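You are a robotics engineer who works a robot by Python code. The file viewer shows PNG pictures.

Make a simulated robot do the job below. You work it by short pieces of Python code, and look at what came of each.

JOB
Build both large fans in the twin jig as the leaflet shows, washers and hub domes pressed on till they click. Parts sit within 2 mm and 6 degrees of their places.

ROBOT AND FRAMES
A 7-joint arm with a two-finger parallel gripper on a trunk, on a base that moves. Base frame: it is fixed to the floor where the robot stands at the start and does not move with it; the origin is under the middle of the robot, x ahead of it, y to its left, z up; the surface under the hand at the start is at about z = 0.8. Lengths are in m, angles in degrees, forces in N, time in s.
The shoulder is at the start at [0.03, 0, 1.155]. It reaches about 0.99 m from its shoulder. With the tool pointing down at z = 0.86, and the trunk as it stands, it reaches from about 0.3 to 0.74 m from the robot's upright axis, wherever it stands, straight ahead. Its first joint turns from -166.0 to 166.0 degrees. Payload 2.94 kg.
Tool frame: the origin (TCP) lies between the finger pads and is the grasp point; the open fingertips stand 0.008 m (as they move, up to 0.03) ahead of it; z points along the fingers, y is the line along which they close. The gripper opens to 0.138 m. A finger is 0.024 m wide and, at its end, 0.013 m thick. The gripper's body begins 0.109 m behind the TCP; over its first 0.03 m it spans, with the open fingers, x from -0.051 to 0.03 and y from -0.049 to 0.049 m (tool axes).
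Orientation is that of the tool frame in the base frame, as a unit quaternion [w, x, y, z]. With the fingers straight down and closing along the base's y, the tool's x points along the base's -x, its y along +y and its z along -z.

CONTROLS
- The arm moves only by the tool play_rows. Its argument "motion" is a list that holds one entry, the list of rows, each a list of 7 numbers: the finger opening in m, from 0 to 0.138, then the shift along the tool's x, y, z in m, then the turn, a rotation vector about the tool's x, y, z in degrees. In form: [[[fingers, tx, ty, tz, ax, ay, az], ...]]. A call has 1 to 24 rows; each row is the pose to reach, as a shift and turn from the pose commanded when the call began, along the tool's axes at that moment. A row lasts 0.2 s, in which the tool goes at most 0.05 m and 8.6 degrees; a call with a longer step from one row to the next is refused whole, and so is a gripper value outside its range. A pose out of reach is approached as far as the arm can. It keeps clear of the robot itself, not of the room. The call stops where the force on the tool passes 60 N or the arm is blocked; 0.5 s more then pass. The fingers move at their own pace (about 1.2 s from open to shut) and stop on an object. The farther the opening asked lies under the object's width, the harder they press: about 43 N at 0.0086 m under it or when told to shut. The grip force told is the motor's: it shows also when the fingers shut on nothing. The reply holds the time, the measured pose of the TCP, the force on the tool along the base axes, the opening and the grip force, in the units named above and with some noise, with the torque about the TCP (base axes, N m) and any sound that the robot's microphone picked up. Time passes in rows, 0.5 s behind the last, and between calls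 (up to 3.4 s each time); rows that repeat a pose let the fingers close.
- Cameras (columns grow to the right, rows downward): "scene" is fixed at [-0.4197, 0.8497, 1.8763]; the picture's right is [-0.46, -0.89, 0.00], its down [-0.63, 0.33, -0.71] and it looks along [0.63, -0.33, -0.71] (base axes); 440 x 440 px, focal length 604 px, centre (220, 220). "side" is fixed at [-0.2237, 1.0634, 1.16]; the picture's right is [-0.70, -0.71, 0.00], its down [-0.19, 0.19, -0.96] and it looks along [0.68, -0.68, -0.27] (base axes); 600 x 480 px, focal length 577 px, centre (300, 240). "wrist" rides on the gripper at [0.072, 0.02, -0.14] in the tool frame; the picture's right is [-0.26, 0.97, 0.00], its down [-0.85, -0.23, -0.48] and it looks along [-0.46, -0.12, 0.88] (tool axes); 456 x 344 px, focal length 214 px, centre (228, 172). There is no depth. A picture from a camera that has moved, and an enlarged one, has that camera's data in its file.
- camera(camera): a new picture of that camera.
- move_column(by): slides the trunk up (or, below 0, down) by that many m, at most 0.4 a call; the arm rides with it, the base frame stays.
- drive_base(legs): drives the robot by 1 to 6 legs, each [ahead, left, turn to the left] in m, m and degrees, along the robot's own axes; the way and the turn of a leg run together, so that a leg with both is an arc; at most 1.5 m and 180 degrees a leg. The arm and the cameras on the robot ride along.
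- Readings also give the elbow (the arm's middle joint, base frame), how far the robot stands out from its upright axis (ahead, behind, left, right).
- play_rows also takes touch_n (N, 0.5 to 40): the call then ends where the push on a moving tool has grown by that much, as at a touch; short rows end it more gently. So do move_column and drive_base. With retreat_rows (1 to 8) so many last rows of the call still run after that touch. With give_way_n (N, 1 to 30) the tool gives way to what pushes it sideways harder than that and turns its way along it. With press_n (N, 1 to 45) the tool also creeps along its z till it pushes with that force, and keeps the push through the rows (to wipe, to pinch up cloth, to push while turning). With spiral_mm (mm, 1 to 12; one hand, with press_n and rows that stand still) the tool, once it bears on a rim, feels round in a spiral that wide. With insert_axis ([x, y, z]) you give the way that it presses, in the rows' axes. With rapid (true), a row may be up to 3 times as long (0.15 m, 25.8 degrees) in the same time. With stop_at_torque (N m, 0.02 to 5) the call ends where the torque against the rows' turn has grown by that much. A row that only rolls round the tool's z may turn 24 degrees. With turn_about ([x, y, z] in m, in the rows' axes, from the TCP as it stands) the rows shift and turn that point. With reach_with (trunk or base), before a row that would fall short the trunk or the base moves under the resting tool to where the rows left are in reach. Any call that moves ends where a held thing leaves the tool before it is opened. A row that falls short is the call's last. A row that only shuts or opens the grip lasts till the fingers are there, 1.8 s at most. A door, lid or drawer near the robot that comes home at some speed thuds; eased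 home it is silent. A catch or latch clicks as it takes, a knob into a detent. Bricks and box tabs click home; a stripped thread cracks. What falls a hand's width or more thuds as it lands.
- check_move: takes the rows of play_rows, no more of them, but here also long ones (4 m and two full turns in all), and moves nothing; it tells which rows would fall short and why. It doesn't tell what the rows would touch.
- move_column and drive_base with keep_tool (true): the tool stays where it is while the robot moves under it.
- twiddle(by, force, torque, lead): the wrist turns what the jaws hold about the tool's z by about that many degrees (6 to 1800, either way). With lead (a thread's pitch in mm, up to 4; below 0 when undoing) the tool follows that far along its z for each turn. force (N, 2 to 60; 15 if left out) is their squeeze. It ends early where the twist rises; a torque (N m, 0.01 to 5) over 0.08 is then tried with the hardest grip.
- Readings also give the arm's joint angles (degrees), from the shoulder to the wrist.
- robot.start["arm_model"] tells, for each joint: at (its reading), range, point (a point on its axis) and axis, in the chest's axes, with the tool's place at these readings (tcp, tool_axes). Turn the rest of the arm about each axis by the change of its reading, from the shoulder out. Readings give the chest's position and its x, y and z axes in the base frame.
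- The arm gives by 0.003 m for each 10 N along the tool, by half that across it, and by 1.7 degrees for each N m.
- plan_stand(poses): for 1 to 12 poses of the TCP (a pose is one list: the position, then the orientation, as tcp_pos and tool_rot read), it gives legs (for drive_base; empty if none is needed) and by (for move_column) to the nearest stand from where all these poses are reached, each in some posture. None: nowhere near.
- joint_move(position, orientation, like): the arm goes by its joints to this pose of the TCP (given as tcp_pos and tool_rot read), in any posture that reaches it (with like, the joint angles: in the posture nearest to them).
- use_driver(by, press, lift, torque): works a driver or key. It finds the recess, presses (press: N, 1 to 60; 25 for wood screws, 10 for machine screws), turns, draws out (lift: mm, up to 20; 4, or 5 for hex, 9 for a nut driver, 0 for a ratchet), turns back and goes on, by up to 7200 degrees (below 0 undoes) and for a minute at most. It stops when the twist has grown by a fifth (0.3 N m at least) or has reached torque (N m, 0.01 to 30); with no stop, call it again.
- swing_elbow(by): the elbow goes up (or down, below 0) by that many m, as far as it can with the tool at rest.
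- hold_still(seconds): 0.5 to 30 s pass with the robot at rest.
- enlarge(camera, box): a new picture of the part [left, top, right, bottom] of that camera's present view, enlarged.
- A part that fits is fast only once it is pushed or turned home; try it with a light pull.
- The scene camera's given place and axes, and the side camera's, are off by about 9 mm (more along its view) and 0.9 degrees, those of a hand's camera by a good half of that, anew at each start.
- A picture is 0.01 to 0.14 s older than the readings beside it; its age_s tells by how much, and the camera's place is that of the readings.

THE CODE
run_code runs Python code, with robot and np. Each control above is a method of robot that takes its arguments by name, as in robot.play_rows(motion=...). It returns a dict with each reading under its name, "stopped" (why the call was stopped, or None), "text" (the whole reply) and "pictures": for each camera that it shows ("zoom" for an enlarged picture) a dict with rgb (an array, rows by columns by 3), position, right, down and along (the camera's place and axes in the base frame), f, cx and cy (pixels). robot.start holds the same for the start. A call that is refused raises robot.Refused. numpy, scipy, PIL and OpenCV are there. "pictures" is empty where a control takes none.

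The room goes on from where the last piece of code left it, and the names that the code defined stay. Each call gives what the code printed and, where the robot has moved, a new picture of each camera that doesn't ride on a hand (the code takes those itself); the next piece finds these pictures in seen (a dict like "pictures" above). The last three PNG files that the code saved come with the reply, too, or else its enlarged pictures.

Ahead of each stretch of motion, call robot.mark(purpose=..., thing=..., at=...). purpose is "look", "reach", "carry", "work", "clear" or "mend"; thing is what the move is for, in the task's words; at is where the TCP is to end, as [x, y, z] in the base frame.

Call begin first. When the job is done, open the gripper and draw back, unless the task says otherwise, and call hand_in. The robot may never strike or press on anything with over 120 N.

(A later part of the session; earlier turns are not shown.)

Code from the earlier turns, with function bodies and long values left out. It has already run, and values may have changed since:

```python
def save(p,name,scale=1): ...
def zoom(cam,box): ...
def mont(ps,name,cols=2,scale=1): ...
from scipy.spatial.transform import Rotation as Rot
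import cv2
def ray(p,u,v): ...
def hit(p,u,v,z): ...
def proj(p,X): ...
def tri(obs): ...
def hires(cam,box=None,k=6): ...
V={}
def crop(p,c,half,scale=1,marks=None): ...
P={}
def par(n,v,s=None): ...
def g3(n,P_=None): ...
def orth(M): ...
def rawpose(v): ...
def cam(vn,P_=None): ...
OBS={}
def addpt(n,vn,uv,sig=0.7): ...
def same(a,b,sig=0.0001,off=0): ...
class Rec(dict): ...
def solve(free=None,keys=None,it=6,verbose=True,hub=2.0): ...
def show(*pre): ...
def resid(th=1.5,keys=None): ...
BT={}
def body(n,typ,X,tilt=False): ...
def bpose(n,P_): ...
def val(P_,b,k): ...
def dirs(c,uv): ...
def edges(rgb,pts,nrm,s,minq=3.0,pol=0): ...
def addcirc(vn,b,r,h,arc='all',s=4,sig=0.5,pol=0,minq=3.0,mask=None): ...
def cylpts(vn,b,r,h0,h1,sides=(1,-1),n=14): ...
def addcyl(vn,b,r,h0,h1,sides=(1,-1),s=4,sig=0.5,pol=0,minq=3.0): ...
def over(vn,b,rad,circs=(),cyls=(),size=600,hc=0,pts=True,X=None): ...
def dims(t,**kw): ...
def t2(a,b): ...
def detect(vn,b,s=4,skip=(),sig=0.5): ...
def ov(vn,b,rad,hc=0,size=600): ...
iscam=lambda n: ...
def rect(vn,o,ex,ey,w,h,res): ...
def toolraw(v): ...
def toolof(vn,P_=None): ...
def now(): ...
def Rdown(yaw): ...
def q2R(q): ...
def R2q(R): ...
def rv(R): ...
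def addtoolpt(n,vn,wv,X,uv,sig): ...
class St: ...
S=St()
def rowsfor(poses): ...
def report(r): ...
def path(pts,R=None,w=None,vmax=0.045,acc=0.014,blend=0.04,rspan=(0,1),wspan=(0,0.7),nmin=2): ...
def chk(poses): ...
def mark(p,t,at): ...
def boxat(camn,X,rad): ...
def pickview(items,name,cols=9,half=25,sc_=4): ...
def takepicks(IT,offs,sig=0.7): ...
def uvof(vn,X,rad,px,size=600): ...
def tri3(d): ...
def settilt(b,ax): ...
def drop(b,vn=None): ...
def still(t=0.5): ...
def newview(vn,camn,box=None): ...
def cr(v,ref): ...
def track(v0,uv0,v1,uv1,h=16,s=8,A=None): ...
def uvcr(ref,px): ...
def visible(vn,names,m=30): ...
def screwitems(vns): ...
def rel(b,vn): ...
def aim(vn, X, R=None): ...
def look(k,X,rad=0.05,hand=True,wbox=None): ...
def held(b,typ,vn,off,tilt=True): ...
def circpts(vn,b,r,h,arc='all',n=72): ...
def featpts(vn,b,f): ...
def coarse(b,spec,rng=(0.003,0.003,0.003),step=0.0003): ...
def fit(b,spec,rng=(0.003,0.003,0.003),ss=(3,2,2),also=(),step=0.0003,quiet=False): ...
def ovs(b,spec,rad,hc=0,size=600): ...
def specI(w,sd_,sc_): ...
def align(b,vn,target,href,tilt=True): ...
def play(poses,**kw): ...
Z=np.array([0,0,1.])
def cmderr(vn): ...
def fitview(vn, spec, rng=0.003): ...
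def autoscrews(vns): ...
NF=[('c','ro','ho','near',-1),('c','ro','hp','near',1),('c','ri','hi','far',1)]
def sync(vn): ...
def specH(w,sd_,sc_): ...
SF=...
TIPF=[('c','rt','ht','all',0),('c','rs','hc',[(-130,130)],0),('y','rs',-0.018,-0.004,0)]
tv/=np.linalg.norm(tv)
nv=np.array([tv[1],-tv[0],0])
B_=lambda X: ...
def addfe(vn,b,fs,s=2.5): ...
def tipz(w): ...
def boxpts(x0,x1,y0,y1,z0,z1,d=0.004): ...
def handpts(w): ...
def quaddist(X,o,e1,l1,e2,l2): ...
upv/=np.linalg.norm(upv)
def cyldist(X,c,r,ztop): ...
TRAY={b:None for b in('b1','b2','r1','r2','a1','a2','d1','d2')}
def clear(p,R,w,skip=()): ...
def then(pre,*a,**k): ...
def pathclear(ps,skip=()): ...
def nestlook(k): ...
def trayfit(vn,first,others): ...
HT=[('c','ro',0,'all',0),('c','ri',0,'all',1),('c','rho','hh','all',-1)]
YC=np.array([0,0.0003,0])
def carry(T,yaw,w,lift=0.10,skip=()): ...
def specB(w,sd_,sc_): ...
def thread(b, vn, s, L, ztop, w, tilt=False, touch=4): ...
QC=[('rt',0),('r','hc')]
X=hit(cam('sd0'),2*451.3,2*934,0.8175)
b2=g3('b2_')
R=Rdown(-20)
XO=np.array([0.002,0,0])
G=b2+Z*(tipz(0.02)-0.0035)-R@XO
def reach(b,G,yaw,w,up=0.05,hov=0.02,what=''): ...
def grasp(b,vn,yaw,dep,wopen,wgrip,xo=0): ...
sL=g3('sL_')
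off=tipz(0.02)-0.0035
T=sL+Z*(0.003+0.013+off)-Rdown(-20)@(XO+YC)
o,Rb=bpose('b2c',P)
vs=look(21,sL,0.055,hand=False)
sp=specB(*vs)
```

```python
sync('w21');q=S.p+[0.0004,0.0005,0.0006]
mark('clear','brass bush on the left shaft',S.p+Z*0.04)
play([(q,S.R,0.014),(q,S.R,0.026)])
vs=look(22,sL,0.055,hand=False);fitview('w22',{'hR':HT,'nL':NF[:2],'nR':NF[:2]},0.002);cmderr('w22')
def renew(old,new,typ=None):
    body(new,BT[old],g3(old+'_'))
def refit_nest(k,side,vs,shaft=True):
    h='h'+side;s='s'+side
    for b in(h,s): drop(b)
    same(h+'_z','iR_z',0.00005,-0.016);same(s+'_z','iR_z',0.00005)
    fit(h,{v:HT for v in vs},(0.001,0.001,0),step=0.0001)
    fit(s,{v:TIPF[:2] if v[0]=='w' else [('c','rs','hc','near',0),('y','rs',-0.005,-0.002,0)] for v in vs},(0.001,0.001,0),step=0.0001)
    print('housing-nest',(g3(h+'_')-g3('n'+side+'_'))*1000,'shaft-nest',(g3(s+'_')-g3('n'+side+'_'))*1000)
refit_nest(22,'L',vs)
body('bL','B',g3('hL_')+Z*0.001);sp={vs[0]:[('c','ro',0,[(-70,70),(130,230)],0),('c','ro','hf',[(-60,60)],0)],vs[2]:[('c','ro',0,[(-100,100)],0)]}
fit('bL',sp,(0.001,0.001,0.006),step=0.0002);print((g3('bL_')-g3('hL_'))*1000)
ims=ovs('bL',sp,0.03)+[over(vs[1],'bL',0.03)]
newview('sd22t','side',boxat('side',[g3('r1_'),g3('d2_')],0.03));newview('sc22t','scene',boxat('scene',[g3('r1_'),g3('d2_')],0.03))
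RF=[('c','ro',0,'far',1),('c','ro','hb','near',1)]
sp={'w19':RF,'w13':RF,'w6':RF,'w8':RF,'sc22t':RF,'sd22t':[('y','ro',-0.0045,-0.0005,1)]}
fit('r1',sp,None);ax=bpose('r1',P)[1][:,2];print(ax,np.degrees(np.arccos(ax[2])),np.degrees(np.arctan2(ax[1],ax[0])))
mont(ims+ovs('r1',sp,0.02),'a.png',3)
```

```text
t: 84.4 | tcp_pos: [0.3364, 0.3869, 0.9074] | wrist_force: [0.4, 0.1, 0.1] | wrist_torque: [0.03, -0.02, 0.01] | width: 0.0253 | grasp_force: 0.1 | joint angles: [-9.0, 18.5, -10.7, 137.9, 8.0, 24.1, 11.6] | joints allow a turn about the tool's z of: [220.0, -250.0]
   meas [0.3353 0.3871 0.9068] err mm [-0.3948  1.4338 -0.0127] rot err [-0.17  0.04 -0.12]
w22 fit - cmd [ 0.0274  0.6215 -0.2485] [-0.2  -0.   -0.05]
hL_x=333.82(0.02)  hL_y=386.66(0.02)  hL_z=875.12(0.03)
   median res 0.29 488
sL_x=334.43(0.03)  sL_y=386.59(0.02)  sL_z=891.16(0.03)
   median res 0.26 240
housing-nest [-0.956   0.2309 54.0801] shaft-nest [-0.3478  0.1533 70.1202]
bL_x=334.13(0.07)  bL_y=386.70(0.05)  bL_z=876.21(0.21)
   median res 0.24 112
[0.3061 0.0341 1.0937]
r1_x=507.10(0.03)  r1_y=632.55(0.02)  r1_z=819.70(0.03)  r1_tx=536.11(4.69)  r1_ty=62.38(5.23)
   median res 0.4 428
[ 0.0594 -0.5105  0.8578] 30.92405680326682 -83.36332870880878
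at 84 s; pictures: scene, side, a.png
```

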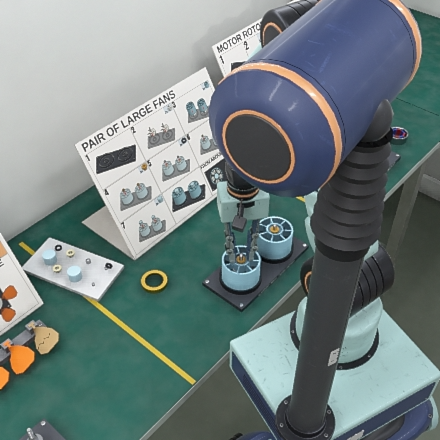

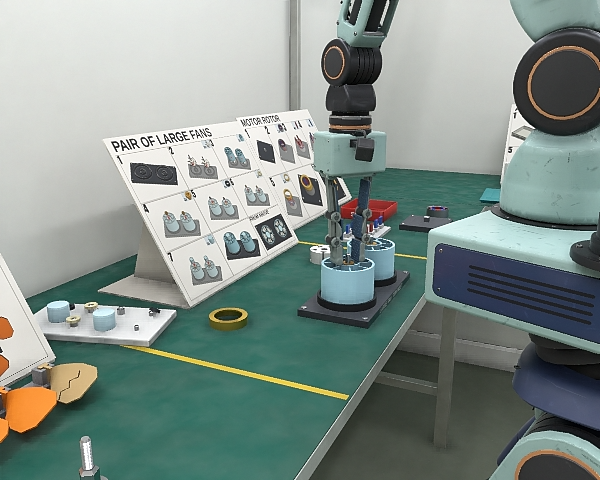

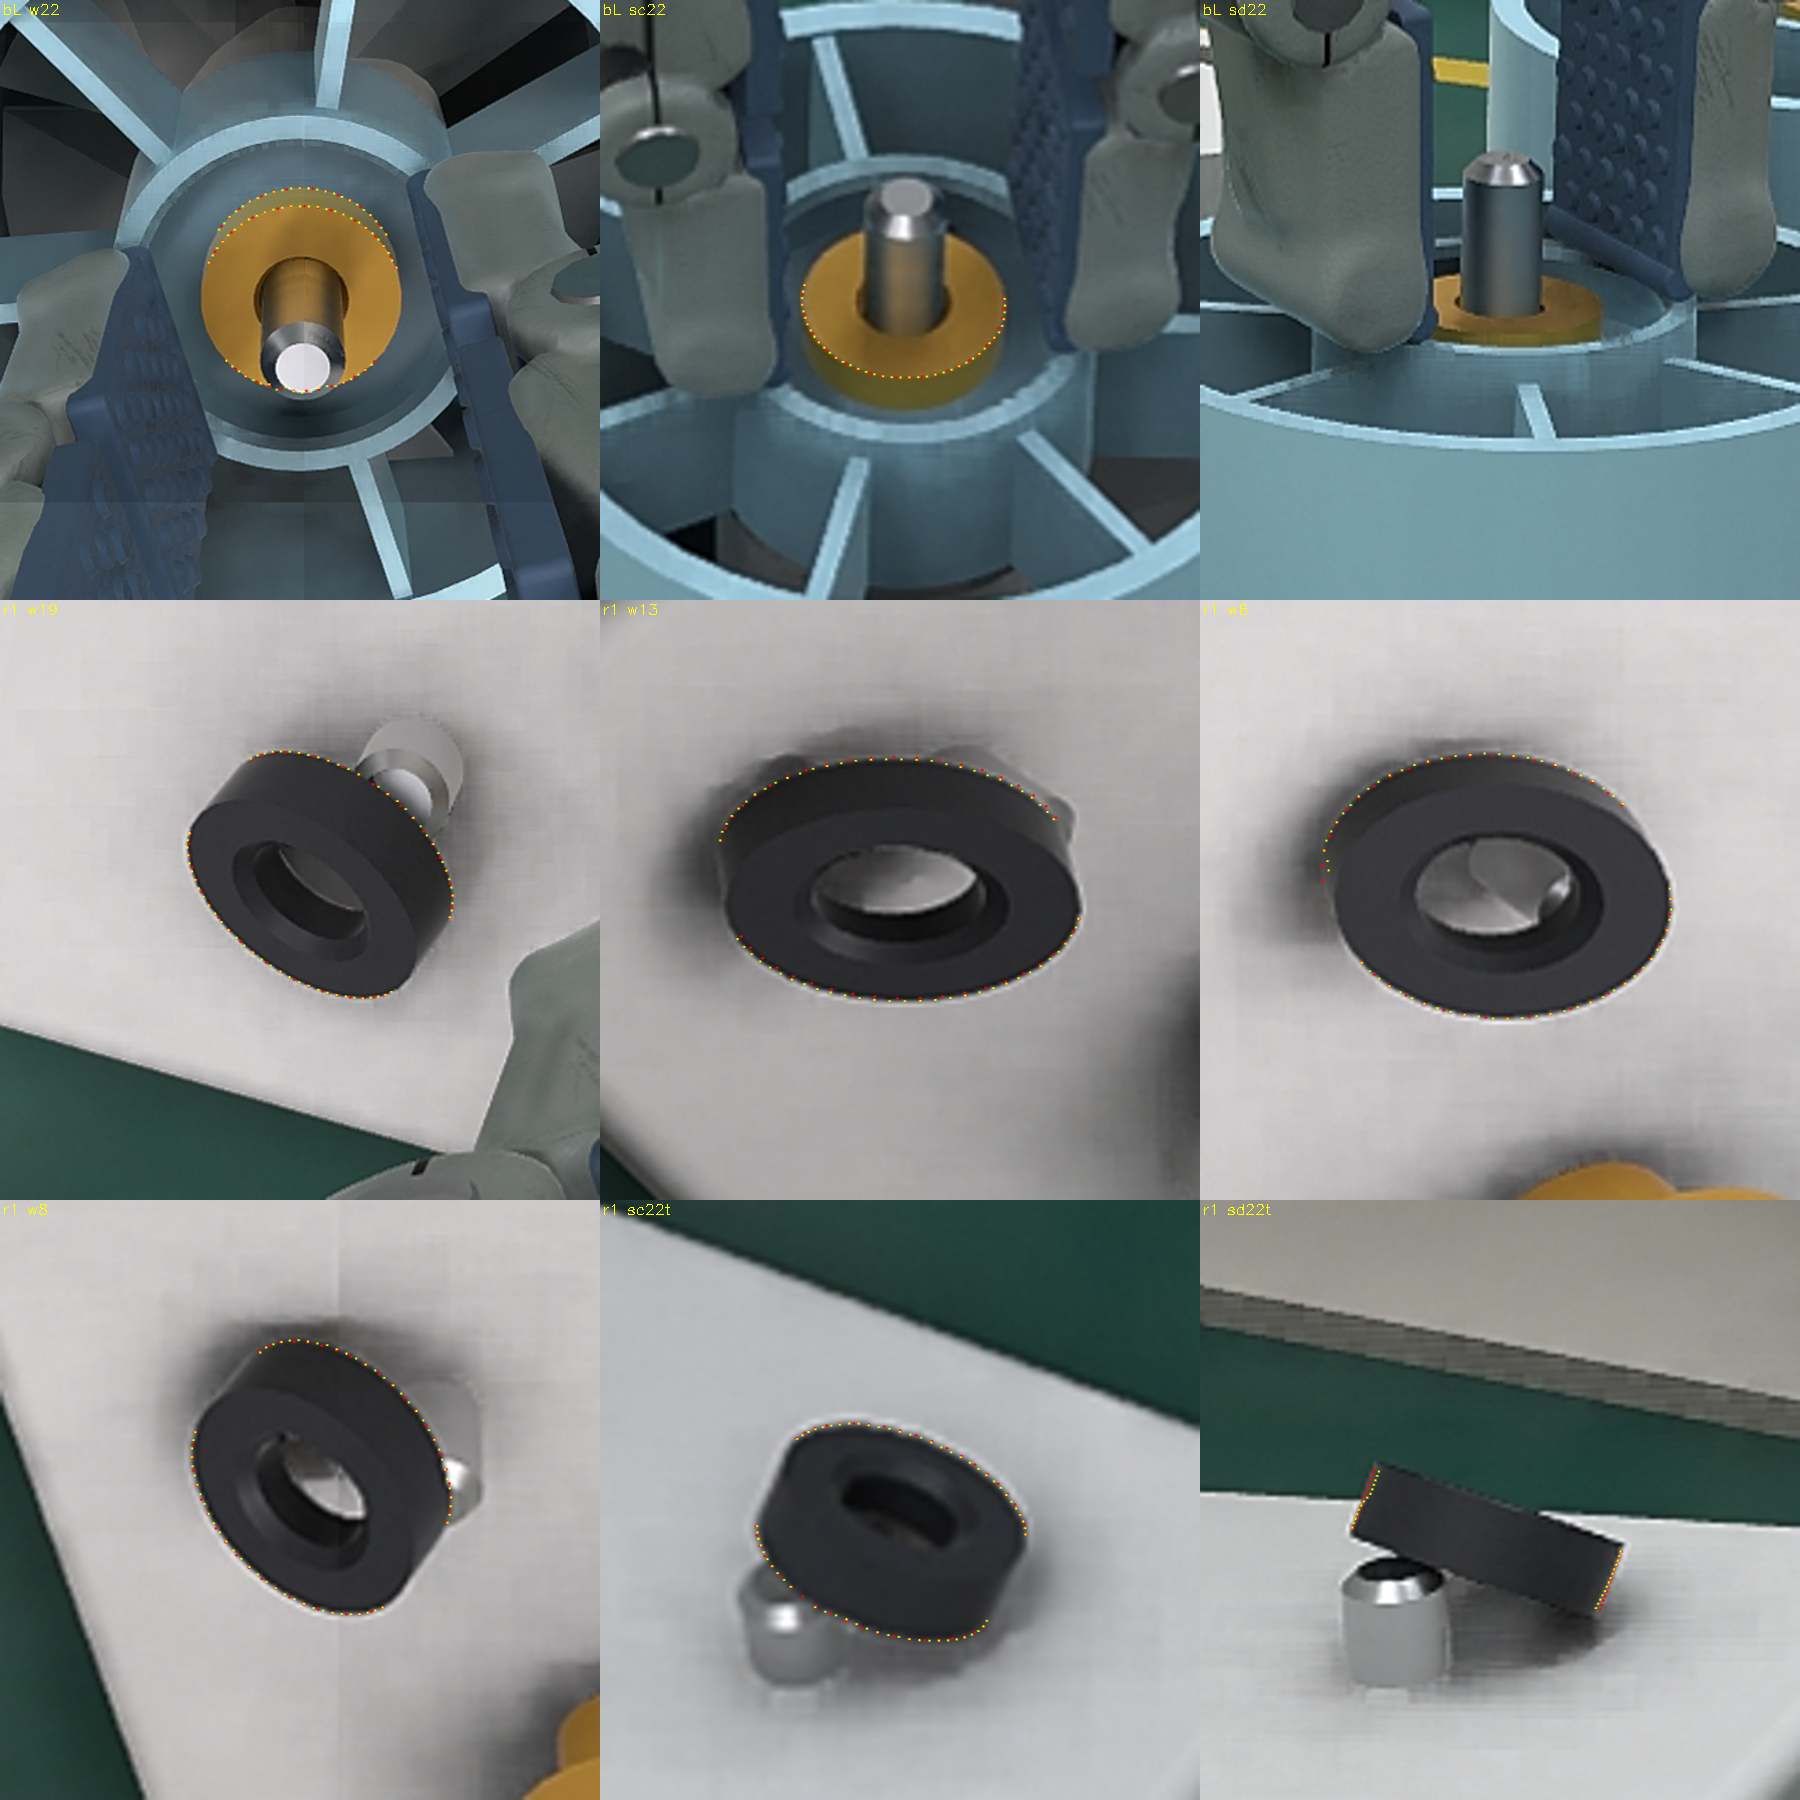

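```python
RC=[(0.00525,0),(0.00425,-0.001),(0.00425,-0.004,'far'),(0.00425,-0.005,'far')]
ims=[over(v,b,0.011,RC,pts=False,size=450) for v,b in(('w13','r1'),('w6','r1'),('w19','r2'),('w15','r2'))]
ims+=[cv2.resize(rect(v,g3('l1BL_')-tv*0.266+upv*0.172,-tv,upv,0.03,0.03,0.0001),(450,450)) for v in('sd0','sc0','w11','w3')]
mont(ims,'a.png',4)
TRAY['p2']=None
o,Rb=bpose('r1',P);ax=Rb[:,2];azr=np.degrees(np.arctan2(ax[1],ax[0]));cen=o-ax*0.0025
def r1pose(frac,yaw,xo,dep):
    Rt=Rot.from_rotvec(Rot.from_matrix(Rb).as_rotvec()).as_matrix()@Rdown(yaw)
    # turn back about the closing line by the part of the tilt left out
    sg=1 if (Rt@Rot.from_euler('y',5,degrees=True).as_matrix())[2,2]<Rt[2,2] else -1
    Rt=Rt@Rot.from_euler('y',sg*frac,degrees=True).as_matrix()
    sx=-np.sign(Rt[2,0])
    return cen-Rt@np.array([sx*xo,0.0003,tipz(0.0168)-dep]),Rt
for yaw in(azr-20,azr-10,azr,azr+10,azr+20,azr+160,azr+170,azr+180,azr+190,azr+200):
    for back in(0,8,15):
        p,R=r1pose(back,yaw,0.006,0.0015);X=p+handpts(0.024)['finger']@R.T
        print(round(yaw),back,'tray',round((X[:,2].min()-0.811)*1000,1),clear(p,R,0.024,['r1'])[:3])
```

```text
-103 0 tray -2.4 [('L1 knuckle', 0.1), ('p2 finger', 6.2), ('L1 body', 11.2)]
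-103 8 tray -1.8 [('L1 knuckle', 0.0), ('p2 finger', 6.0), ('L1 body', 7.0)]
-103 15 tray -1.2 [('L1 knuckle', 1.0), ('p2 finger', 6.0), ('L1 body', 6.2)]
-93 0 tray -0.4 [('L1 knuckle', 0.1), ('p2 finger', 7.3), ('L1 body', 15.8)]
-93 8 tray 0.2 [('L1 knuckle', 0.8), ('p2 finger', 7.1), ('L1 body', 14.1)]
-93 15 tray 0.8 [('p2 finger', 7.1), ('L1 knuckle', 8.5), ('L1 body', 13.7)]
-83 0 tray 1.7 [('L1 knuckle', 0.1), ('p2 finger', 8.5), ('L1 body', 15.8)]
-83 8 tray 2.3 [('L1 knuckle', 6.8), ('p2 finger', 8.3), ('p1 finger', 18.5)]
-83 15 tray 2.9 [('p2 finger', 8.3), ('L1 knuckle', 16.7), ('p1 finger', 18.1)]
-73 0 tray -0.5 [('L1 knuckle', 2.8), ('p2 finger', 7.8), ('L1 body', 13.4)]
-73 8 tray 0.1 [('p2 finger', 7.6), ('L1 knuckle', 13.8), ('L1 body', 19.1)]
-73 15 tray 0.7 [('p2 finger', 7.6), ('p1 finger', 19.0), ('L1 body', 22.9)]
-63 0 tray -2.5 [('p2 finger', 6.6), ('L1 knuckle', 8.4), ('L1 body', 12.4)]
-63 8 tray -1.9 [('p2 finger', 6.5), ('L1 body', 20.7), ('L1 knuckle', 21.4)]
-63 15 tray -1.3 [('p2 finger', 6.4), ('p1 finger', 21.5), ('p2 knuckle', 25.2)]
77 0 tray -2.5 [('L1 knuckle', 0.1), ('p2 finger', 5.6), ('L1 body', 10.8)]
77 8 tray -1.9 [('L1 knuckle', 0.3), ('p2 finger', 5.4), ('L1 body', 6.4)]
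77 15 tray -1.3 [('L1 knuckle', 0.5), ('p2 finger', 5.4), ('L1 body', 5.6)]
87 0 tray -0.5 [('L1 knuckle', 0.1), ('p2 finger', 6.7), ('L1 body', 15.3)]
87 8 tray 0.1 [('L1 knuckle', 0.7), ('p2 finger', 6.5), ('L1 body', 13.5)]
87 15 tray 0.7 [('p2 finger', 6.5), ('L1 knuckle', 8.0), ('L1 body', 13.1)]
97 0 tray 1.7 [('L1 knuckle', 0.1), ('p2 finger', 7.9), ('L1 body', 15.3)]
97 8 tray 2.3 [('L1 knuckle', 6.5), ('p2 finger', 7.7), ('p1 finger', 18.0)]
97 15 tray 2.9 [('p2 finger', 7.7), ('L1 knuckle', 16.3), ('p1 finger', 17.7)]
107 0 tray -0.4 [('L1 knuckle', 2.3), ('p2 finger', 8.4), ('L1 body', 12.9)]
107 8 tray 0.2 [('p2 finger', 8.2), ('L1 knuckle', 13.5), ('L1 body', 18.6)]
107 15 tray 0.8 [('p2 finger', 8.2), ('p1 finger', 18.4), ('L1 body', 22.4)]
117 0 tray -2.4 [('p2 finger', 7.2), ('L1 knuckle', 8.0), ('L1 body', 12.0)]
117 8 tray -1.8 [('p2 finger', 7.1), ('L1 body', 20.3), ('L1 knuckle', 21.2)]
117 15 tray -1.2 [('p2 finger', 7.0), ('p1 finger', 20.9), ('p2 knuckle', 25.4)]
at 84 s; pictures: a.png
```

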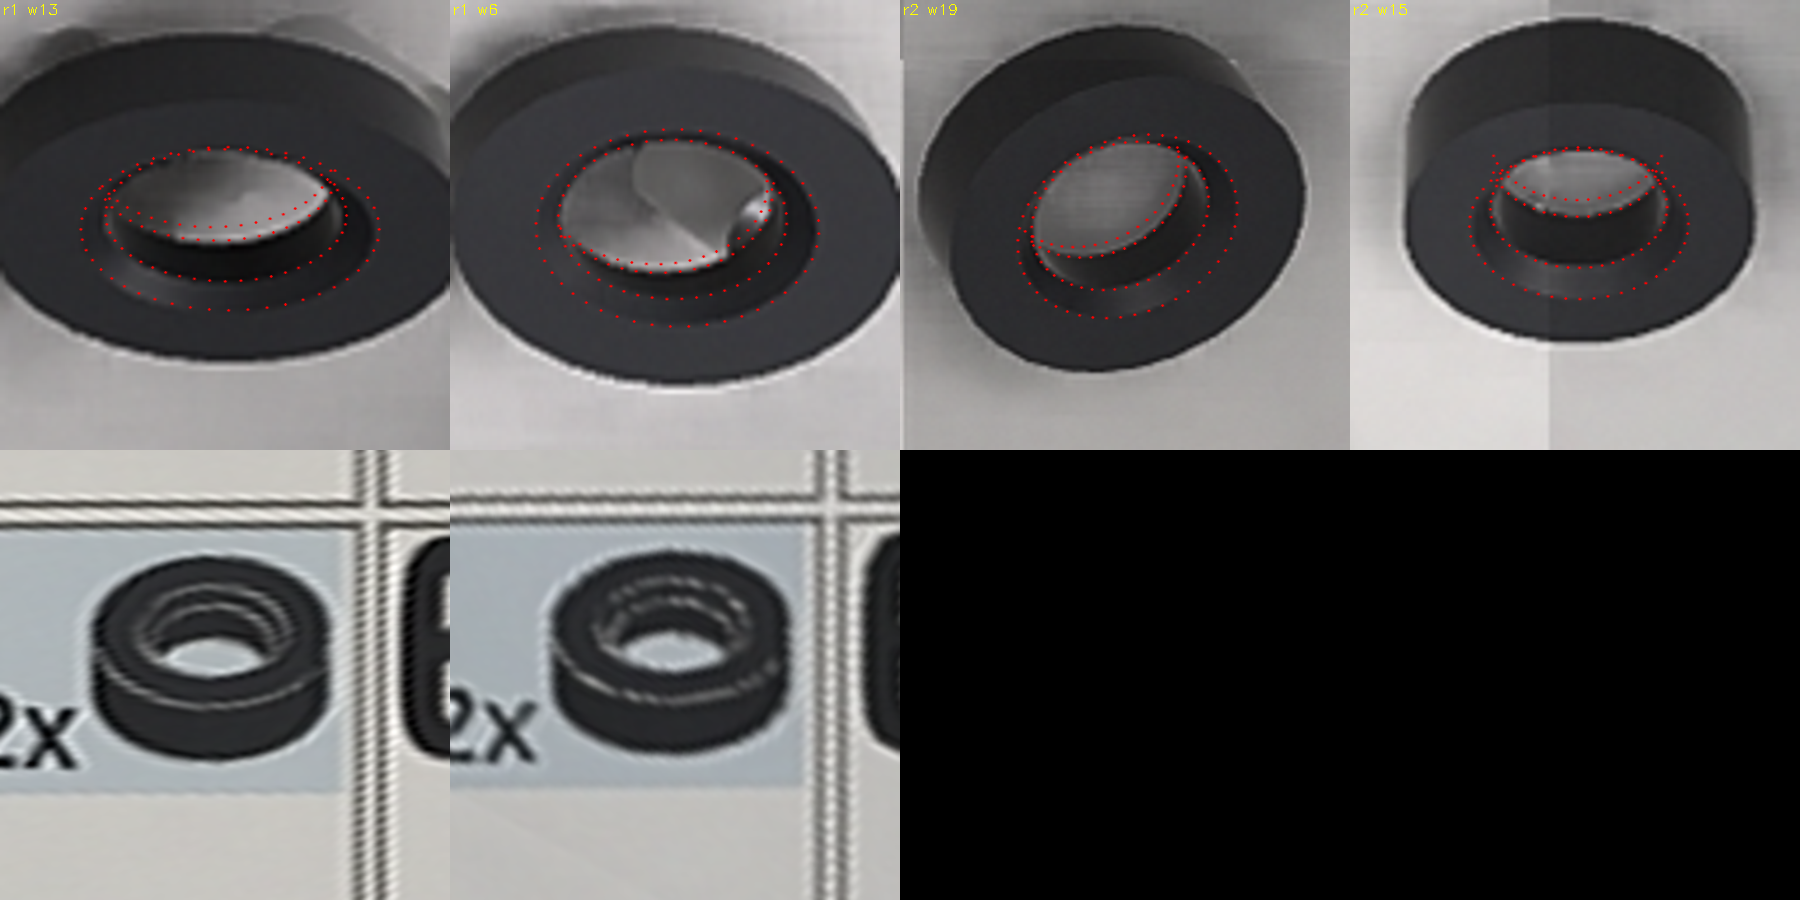

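```python
G,R=r1pose(15,azr,0.003,0.002);X=G+handpts(0.026)['finger']@R.T;print((X[:,2].min()-0.811)*1000,clear(G,R,0.026,['r1']),R.T,R.T@(cen-G),R.T@ax)
sync('w22')
mark('reach','black ring for the right fan',G)
pre=[(S.p+Z*0.003,S.R,S.w)]
H_=G-R[:,2]*0.014
ps=then(pre,[S.p+Z*0.045,G+Z*0.085-nv*0.01,H_],R,0.026,acc=0.009,vmax=0.04,blend=0.025,rspan=(0.1,0.85))
a=ps[-2][0]*0.3+ps[-1][0]*0.7;ps=ps[:-1]+[(a,ps[-1][1],0.026),ps[-1],ps[-1]]
pc=pathclear(ps,['r1']);print(len(ps),pc);assert pc[0][0][1]>8;c_=chk(ps);assert 'every row' in c_,c_
play(ps)
vs=look(23,cen,0.05);drop('r1','w23');fitview('w23',{'r1':RF,'d1':SF['D']},0.003);cmderr('w23');print(rel('r1','w23'));resid(1.0,[k for k in OBS if k[-1]=='w23'])
save(V['w23'],'a.png',0.5)
mont(ovs('r1',{v:RF for v in vs},0.035),'b.png',3)
```

```text
1.5330169539018446 [('p2 finger', 9.3), ('L1 knuckle', 14.2), ('L1 body', 19.0), ('p1 finger', 19.3)] [[-0.1111  0.9552  0.2744]
 [ 0.9933  0.1156  0.    ]
 [-0.0317  0.2725 -0.9616]] [-0.003   0.0003  0.0264] [-0.2588 -0.     -0.9659]
18 [(('L1 knuckle', 14.2), 16), (('L1 knuckle', 14.2), 17), (('L1 knuckle', 14.6), 15)]
t: 88.1 | tcp_pos: [0.5079, 0.6262, 0.8584] | wrist_force: [0.2, 0.0, 0.1] | wrist_torque: [0.02, 0.02, -0.01] | width: 0.0253 | grasp_force: 0.1 | joint angles: [-25.1, 47.0, -9.9, 96.4, 37.2, 39.8, 72.3] | joints allow a turn about the tool's z of: [120.0, -310.0]
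   meas [0.5077 0.6252 0.8553] err mm [ 0.1048 -0.4545 -1.8604] rot err [-0.03 -0.04 -0.14]
w23 fit - cmd [ 0.2547 -0.248  -1.6872] [ 0.09 -0.08 -0.04]
(array([-0.003 ,  0.    ,  0.0364]), array([-0.2574,  0.0017, -0.9663]))
('c', 'd1', 'ro', 'hc', 'w23') 12 (-3.08, 3.15)
at 88 s; pictures: scene, side, a.png, b.png
```

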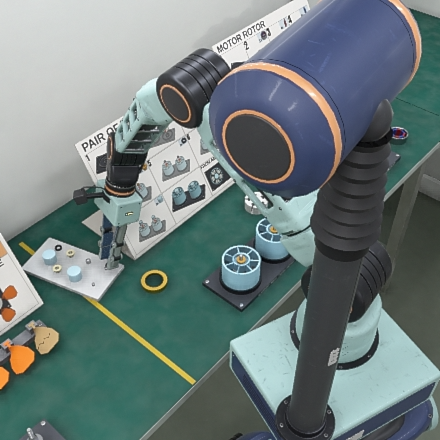

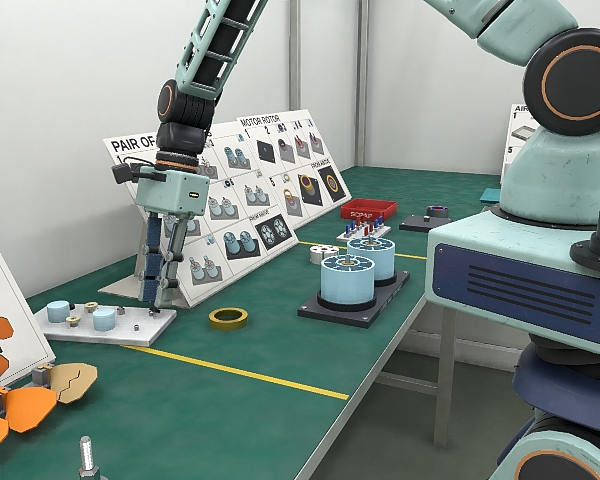

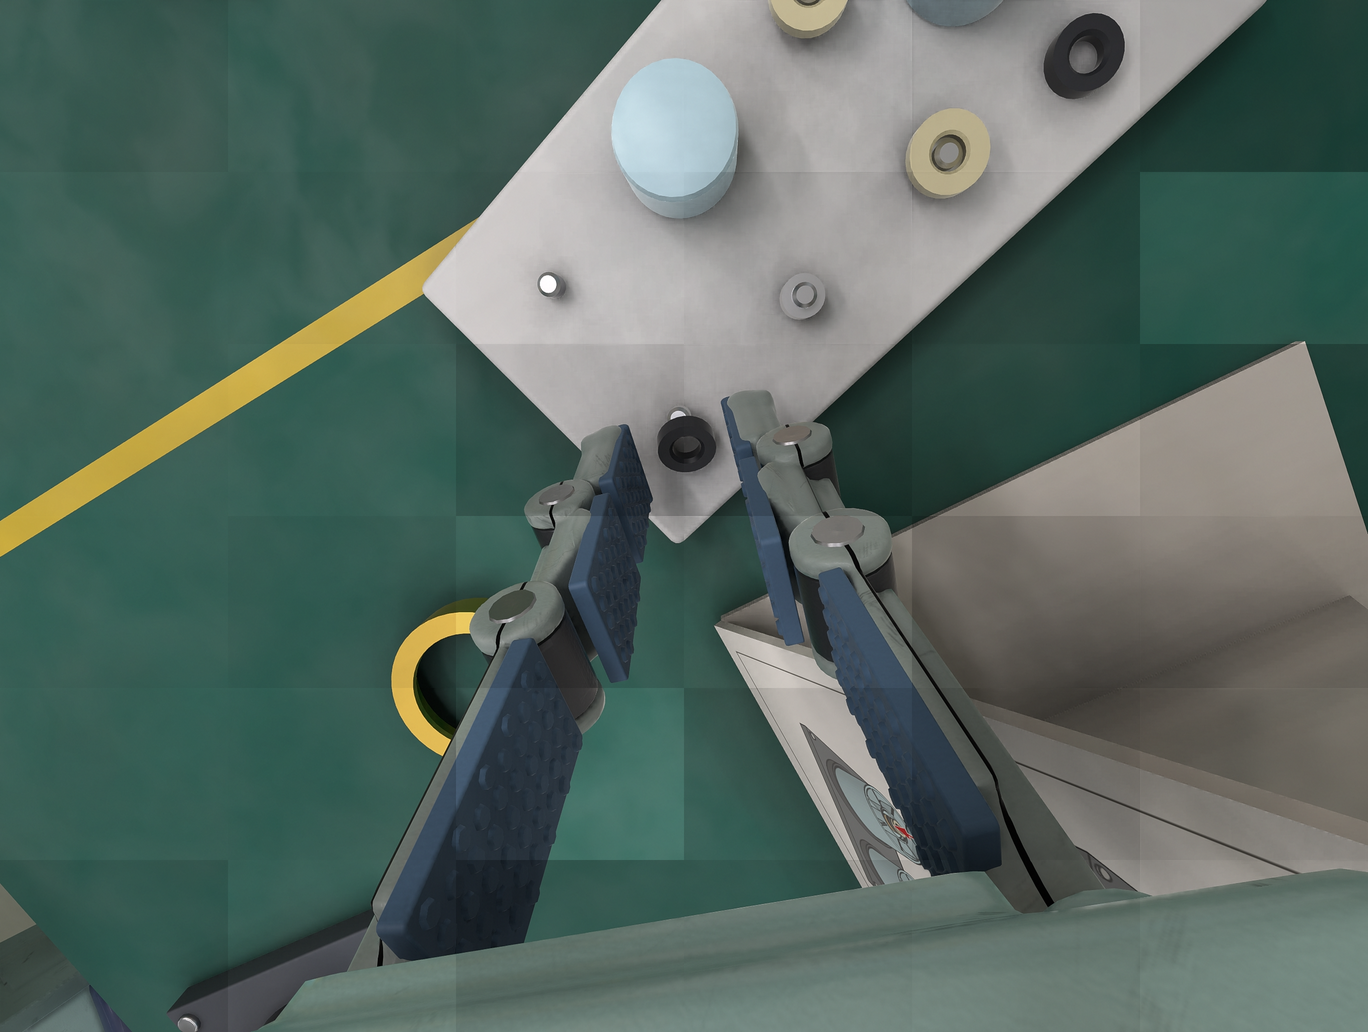

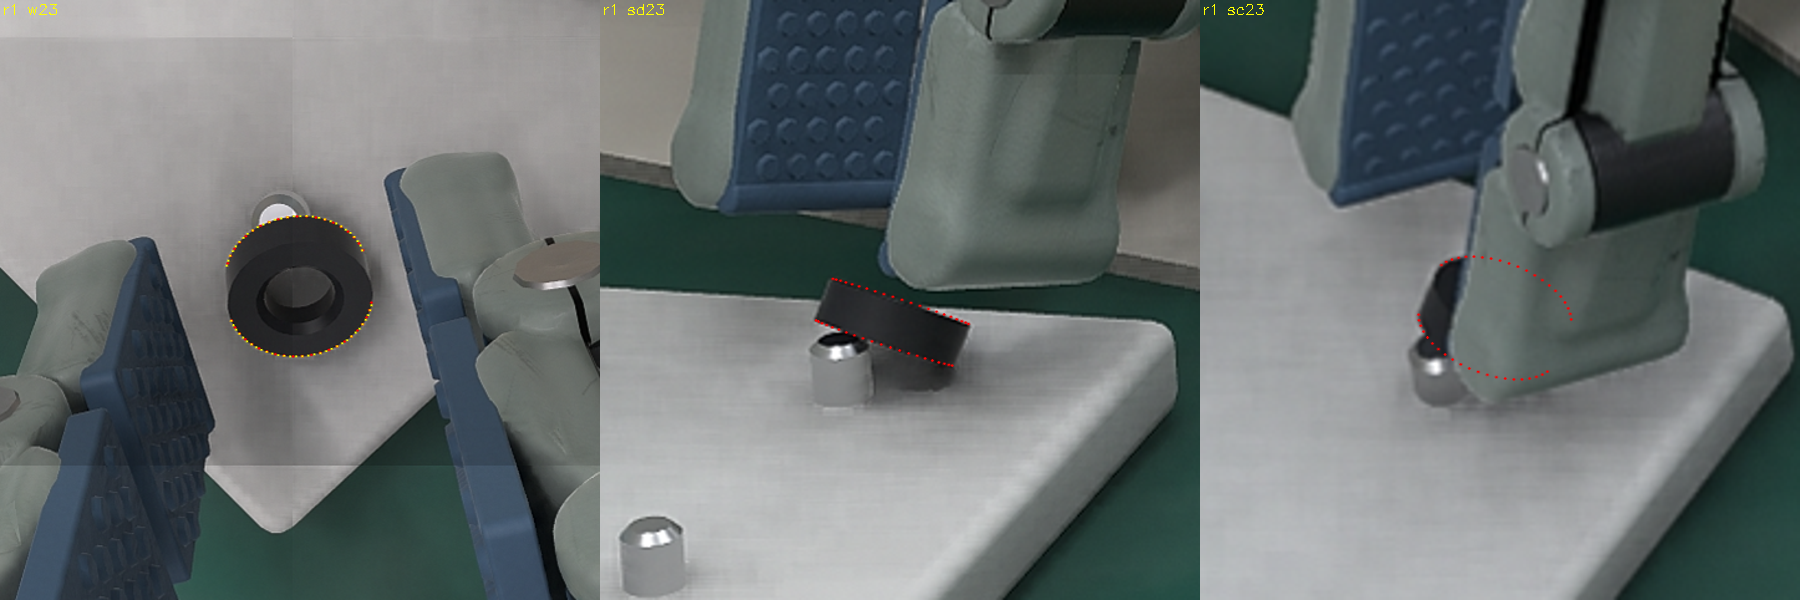

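```python
drop('d1','w23');fitview('w23',{'r1':RF,'d1':SF['D'][:1],'a2':SF['W'][:1],'r2':RF},0.0004);cmderr('w23');sync('w23')
Gc,Rg=aim('w23',G,R);d=S.p-Gc
r=play([(Gc+d*f,Rg,0.026) for f in(0.8,0.45,0.15,0.03,0)]+[(Gc,Rg,0.011),(Gc,Rg,0.011)])
vs=look(24,cen,0.04,hand=False);fitview('w24',{'a2':SF['W'][:1],'d1':SF['D'][:1],'r2':RF},0.003);cmderr('w24')
body('r1b','R',g3('r1_'),True);settilt('r1b',ax);dims('R',ri=4.25,hi=-1,hj=-4,rc=5.25)
RW=RF+[('c','ro',0,'all',0),('c','rc',0,'all',0),('c','ri','hj',[(130,230)],-1)]
sp={'w24':RW[1:]};fit('r1b',sp,(0.001,0.001,0.0004),step=0.0002);print(rel('r1b','w24'))
mont(ovs('r1b',{v:RW for v in vs},0.03),'a.png',3)
```

```text
w23 fit - cmd [ 0.2926 -0.1393 -1.5261] [-0.04 -0.05 -0.05]
t: 89.8 | tcp_pos: [0.5075, 0.6292, 0.8452] | wrist_force: [-0.4, -0.1, -0.7] | mean force: [0.36, 0.02, -0.01] | wrist_torque: [0.03, -0.02, -0.01] | width: 0.0173 | grasp_force: 23.8 | joint angles: [-25.0, 48.4, -9.3, 96.0, 37.7, 38.7, 72.0] | joints allow a turn about the tool's z of: [120.0, -310.0]
   meas [0.5063 0.6287 0.8448] err mm [-0.8394 -0.8127  1.0741] rot err [-0.14  0.   -0.04]
w24 fit - cmd [-0.1682 -0.3538  0.3105] [-0.16 -0.08 -0.02]
r1b_x=507.00(0.05)  r1b_y=632.56(0.07)  r1b_z=820.38(0.49)  r1b_tx=538.14(5.67)  r1b_ty=107.39(8.47)
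   median res 0.9 176
(array([-0.0032,  0.0004,  0.0237]), array([-0.2679,  0.0422, -0.9625]))
at 90 s; pictures: scene, side, a.png
```

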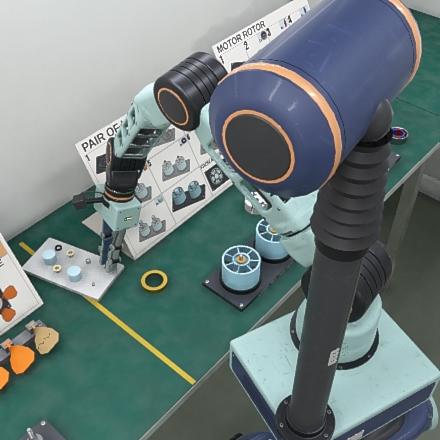

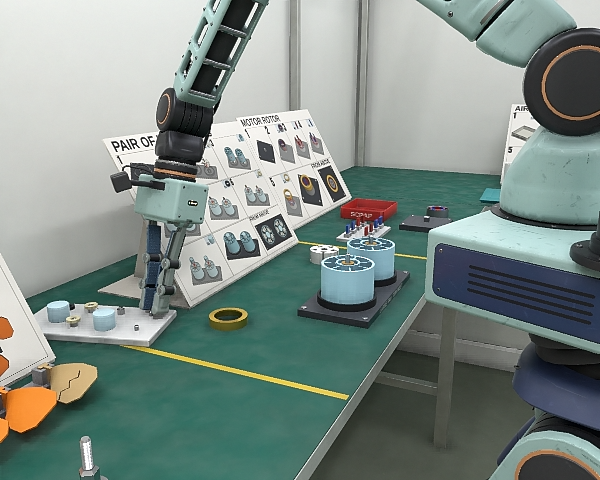

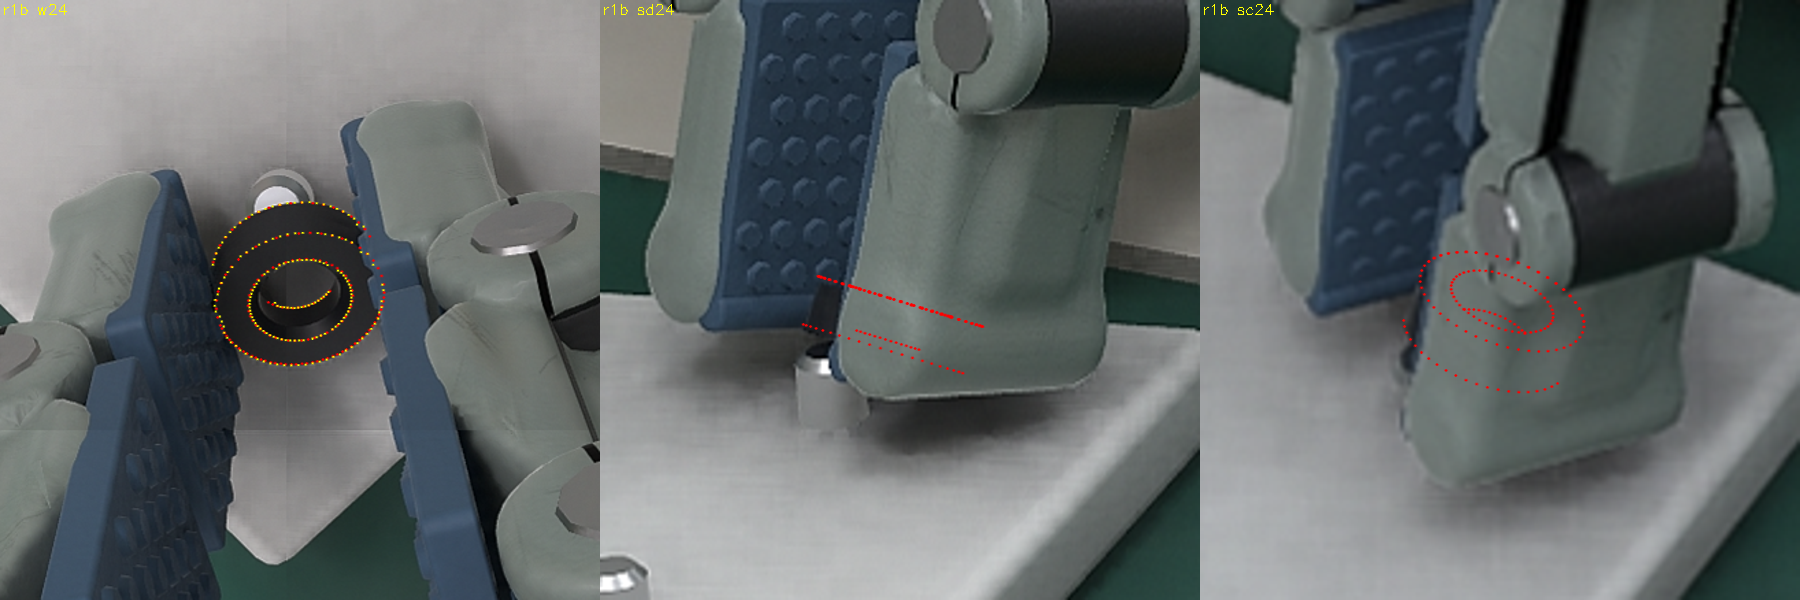

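```python
TRAY.pop('r1');sync('w24')
Rn=Rdown(-25)@Rot.from_euler('y',-15,degrees=True).as_matrix();inh=np.array([-0.0033,0.0003,0.0243])
sR=g3('sR_');T=sR+Z*(0.003+0.005)-Rn@inh
mark('carry','black ring onto the right shaft',T-Z*0.013)
p0=S.p.copy();pre=[(p0+Z*d,S.R,0.011) for d in(0.002,0.008)]
ps=then(pre,[p0+Z*0.10-nv*0.02,T+Z*0.035,T],Rn,0.011,vmax=0.04,acc=0.009,blend=0.035,rspan=(0.1,0.85))
a=ps[-2][0]*0.3+ps[-1][0]*0.7;ps=ps[:-1]+[(a,ps[-1][1],0.011),ps[-1],ps[-1]]
pc=pathclear(ps[2:]);print(len(ps),pc);assert pc[0][0][1]>8;c_=chk(ps);assert 'every row' in c_,c_
play(ps)
vs=look(25,sR,0.055,hand=False);fitview('w25',{'hR':HT,'hL':HT,'nR':NF[:2]},0.002);cmderr('w25')
p,Rt=toolof('w25');body('r1c','R',p+Rt@inh,True)
def specR(w,sd_,sc_): return {w:[('c','ro',0,[(-70,70),(120,240)],0),('c','ro','hb',[(-65,65)],1),('c','rc',0,'all',0),('c','ri','hj',[(130,230)],-1)],sd_:[('c','ro',0,[(-10,80)],0),('c','ro','hb',[(-10,80)],0)],sc_:[('c','ro',0,[(-60,70),(140,220)],0),('c','ro','hb',[(-60,70)],1)]}
sp=specR(*vs);fit('r1c',sp,(0.001,0.001,0.001),step=0.0002);print(rel('r1c','w25'))
o,Rb=bpose('r1c',P);print('foot - shaft',(o-Rb[:,2]*0.005-g3('sR_'))*1000)
def bright(a,g=0.6): return (255*(np.asarray(a)/255.)**g).astype(np.uint8)
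mont([bright(a) for a in ovs('r1c',sp,0.025,-0.003)]+[over(v,'sR',0.025,[('rt','ht'),('rs','hc')],[('rs',-0.012,-0.002)]) for v in vs],'a.png',3)
```

```text
21 [(('p2 finger', 11.9), 0), (('L1 knuckle', 21.0), 1), (('L1 knuckle', 30.8), 2)]
t: 94.1 | tcp_pos: [0.368, 0.2786, 0.923] | wrist_force: [-0.7, -0.1, 0.7] | wrist_torque: [-0.02, 0.01, -0.02] | width: 0.0173 | grasp_force: 23.8 | joint angles: [2.8, 15.3, -14.2, 141.5, 6.9, 8.8, 2.1] | joints allow a turn about the tool's z of: [230.0, -250.0]
   meas [0.3681 0.2779 0.9238] err mm [0.5009 0.7614 2.0061] rot err [-0.34 -0.07 -0.14]
w25 fit - cmd [-0.6545  0.2899  1.8157] [-0.43 -0.01 -0.06]
r1c_x=375.71(0.05)  r1c_y=273.57(0.04)  r1c_z=901.13(0.06)  r1c_tx=-45.97(5.74)  r1c_ty=20.58(4.48)
   median res 0.41 263
(array([-0.0034,  0.0004,  0.0242]), array([-0.261 ,  0.0436, -0.9643]))
foot - shaft [-0.6685 -0.1025  4.9909]
at 94 s; pictures: scene, side, a.png
```

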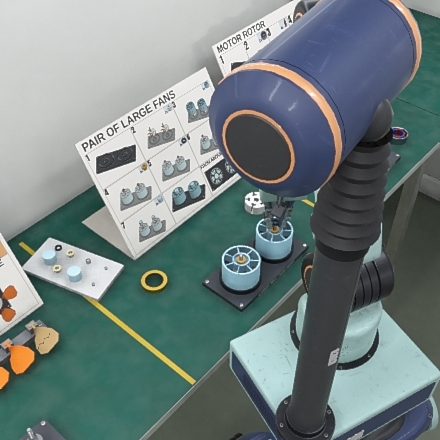

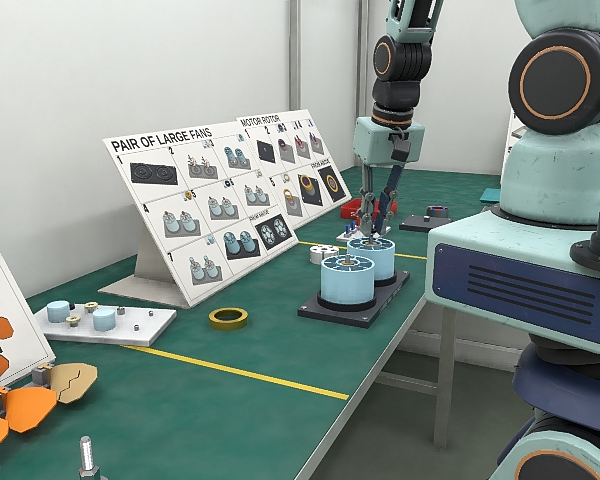

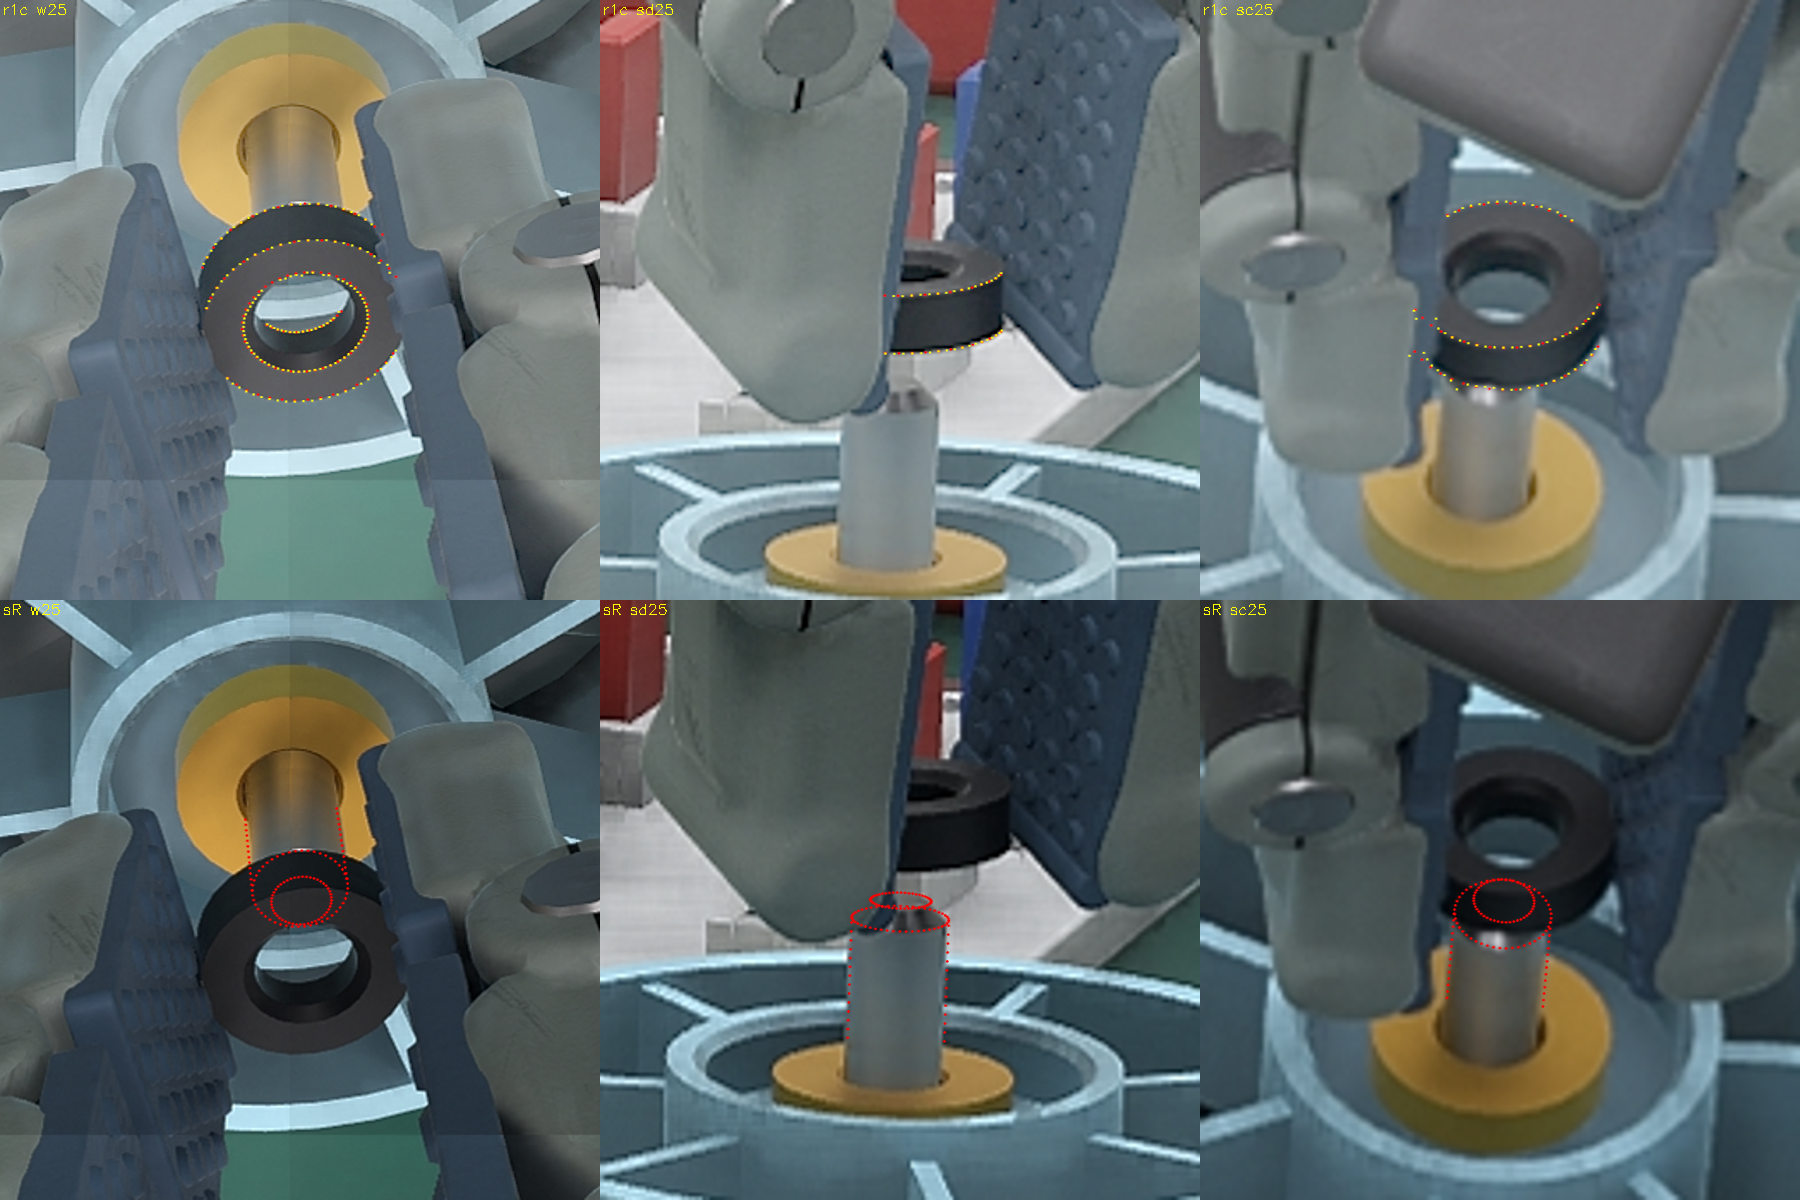

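```python
drop('sR');same('sR_z','iR_z',0.00005);fit('sR',{'w18':TIPF[:2],'w25':[('y','rs',-0.012,-0.003,0)],'sd25':[('y','rs',-0.012,-0.003,0)],'sc25':[('y','rs',-0.012,-0.003,0)]},None)
r=thread('r1c','w25','sR',0.005,0.8863,0.011,touch=3)
assert S.mp[2]<toolof('w25')[0][2]-0.012
mark('clear','black ring on the right shaft',S.p+Z*0.04)
play([(S.p+Z*0.0005,S.R,0.026)])
vs=look(26,sR,0.055,hand=False);fitview('w26',{'hL':HT,'hR':HT,'nR':NF[:2]},0.002);cmderr('w26')
body('rR','R',g3('sR_')-Z*0.010);sp=specR(*vs);sp[vs[0]]=[('c','ro',0,[(-80,80)],0),('c','ro','hb',[(-65,65)],1)]
fit('rR',sp,(0.001,0.001,0.006),step=0.0002);print((g3('rR_')-g3('hR_'))*1000)
mont([bright(a) for a in ovs('rR',sp,0.03)],'a.png',3)
```

```text
sR_x=376.26(0.03)  sR_y=273.71(0.02)  sR_z=891.15(0.05)
   median res 0.28 201
t: 95.7 | tcp_pos: [0.3679, 0.2774, 0.908] | wrist_force: [0.6, 0.1, 0.3] | wrist_torque: [0.03, 0.01, -0.01] | width: 0.0173 | grasp_force: 24.2 | joint angles: [5.4, 18.1, -11.5, 141.5, 8.2, 6.0, 1.1] | joints allow a turn about the tool's z of: [240.0, -250.0]
   meas [0.3683 0.2773 0.9084] err mm [ 0.7029 -0.5174 -0.2936] rot err [-0.27  0.08 -0.12]
t: 96.3 | tcp_pos: [0.3681, 0.2773, 0.9082] | wrist_force: [0.4, 0.0, 0.4] | wrist_torque: [-0.01, 0.0, 0.02] | width: 0.0261 | grasp_force: 0.0 | joint angles: [5.4, 18.0, -11.5, 141.5, 8.2, 6.0, 1.1] | joints allow a turn about the tool's z of: [240.0, -250.0]
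   meas [0.3684 0.2773 0.9088] err mm [ 0.8209 -0.5438 -0.4903] rot err [-0.29  0.03 -0.12]
w26 fit - cmd [ 0.4396 -0.3126 -0.3146] [-0.42  0.09 -0.  ]
rR_x=376.43(0.05)  rR_y=273.46(0.04)  rR_z=880.77(0.06)
   median res 0.47 157
[0.062  0.151  5.6787]
at 96 s; pictures: scene, side, a.png
```

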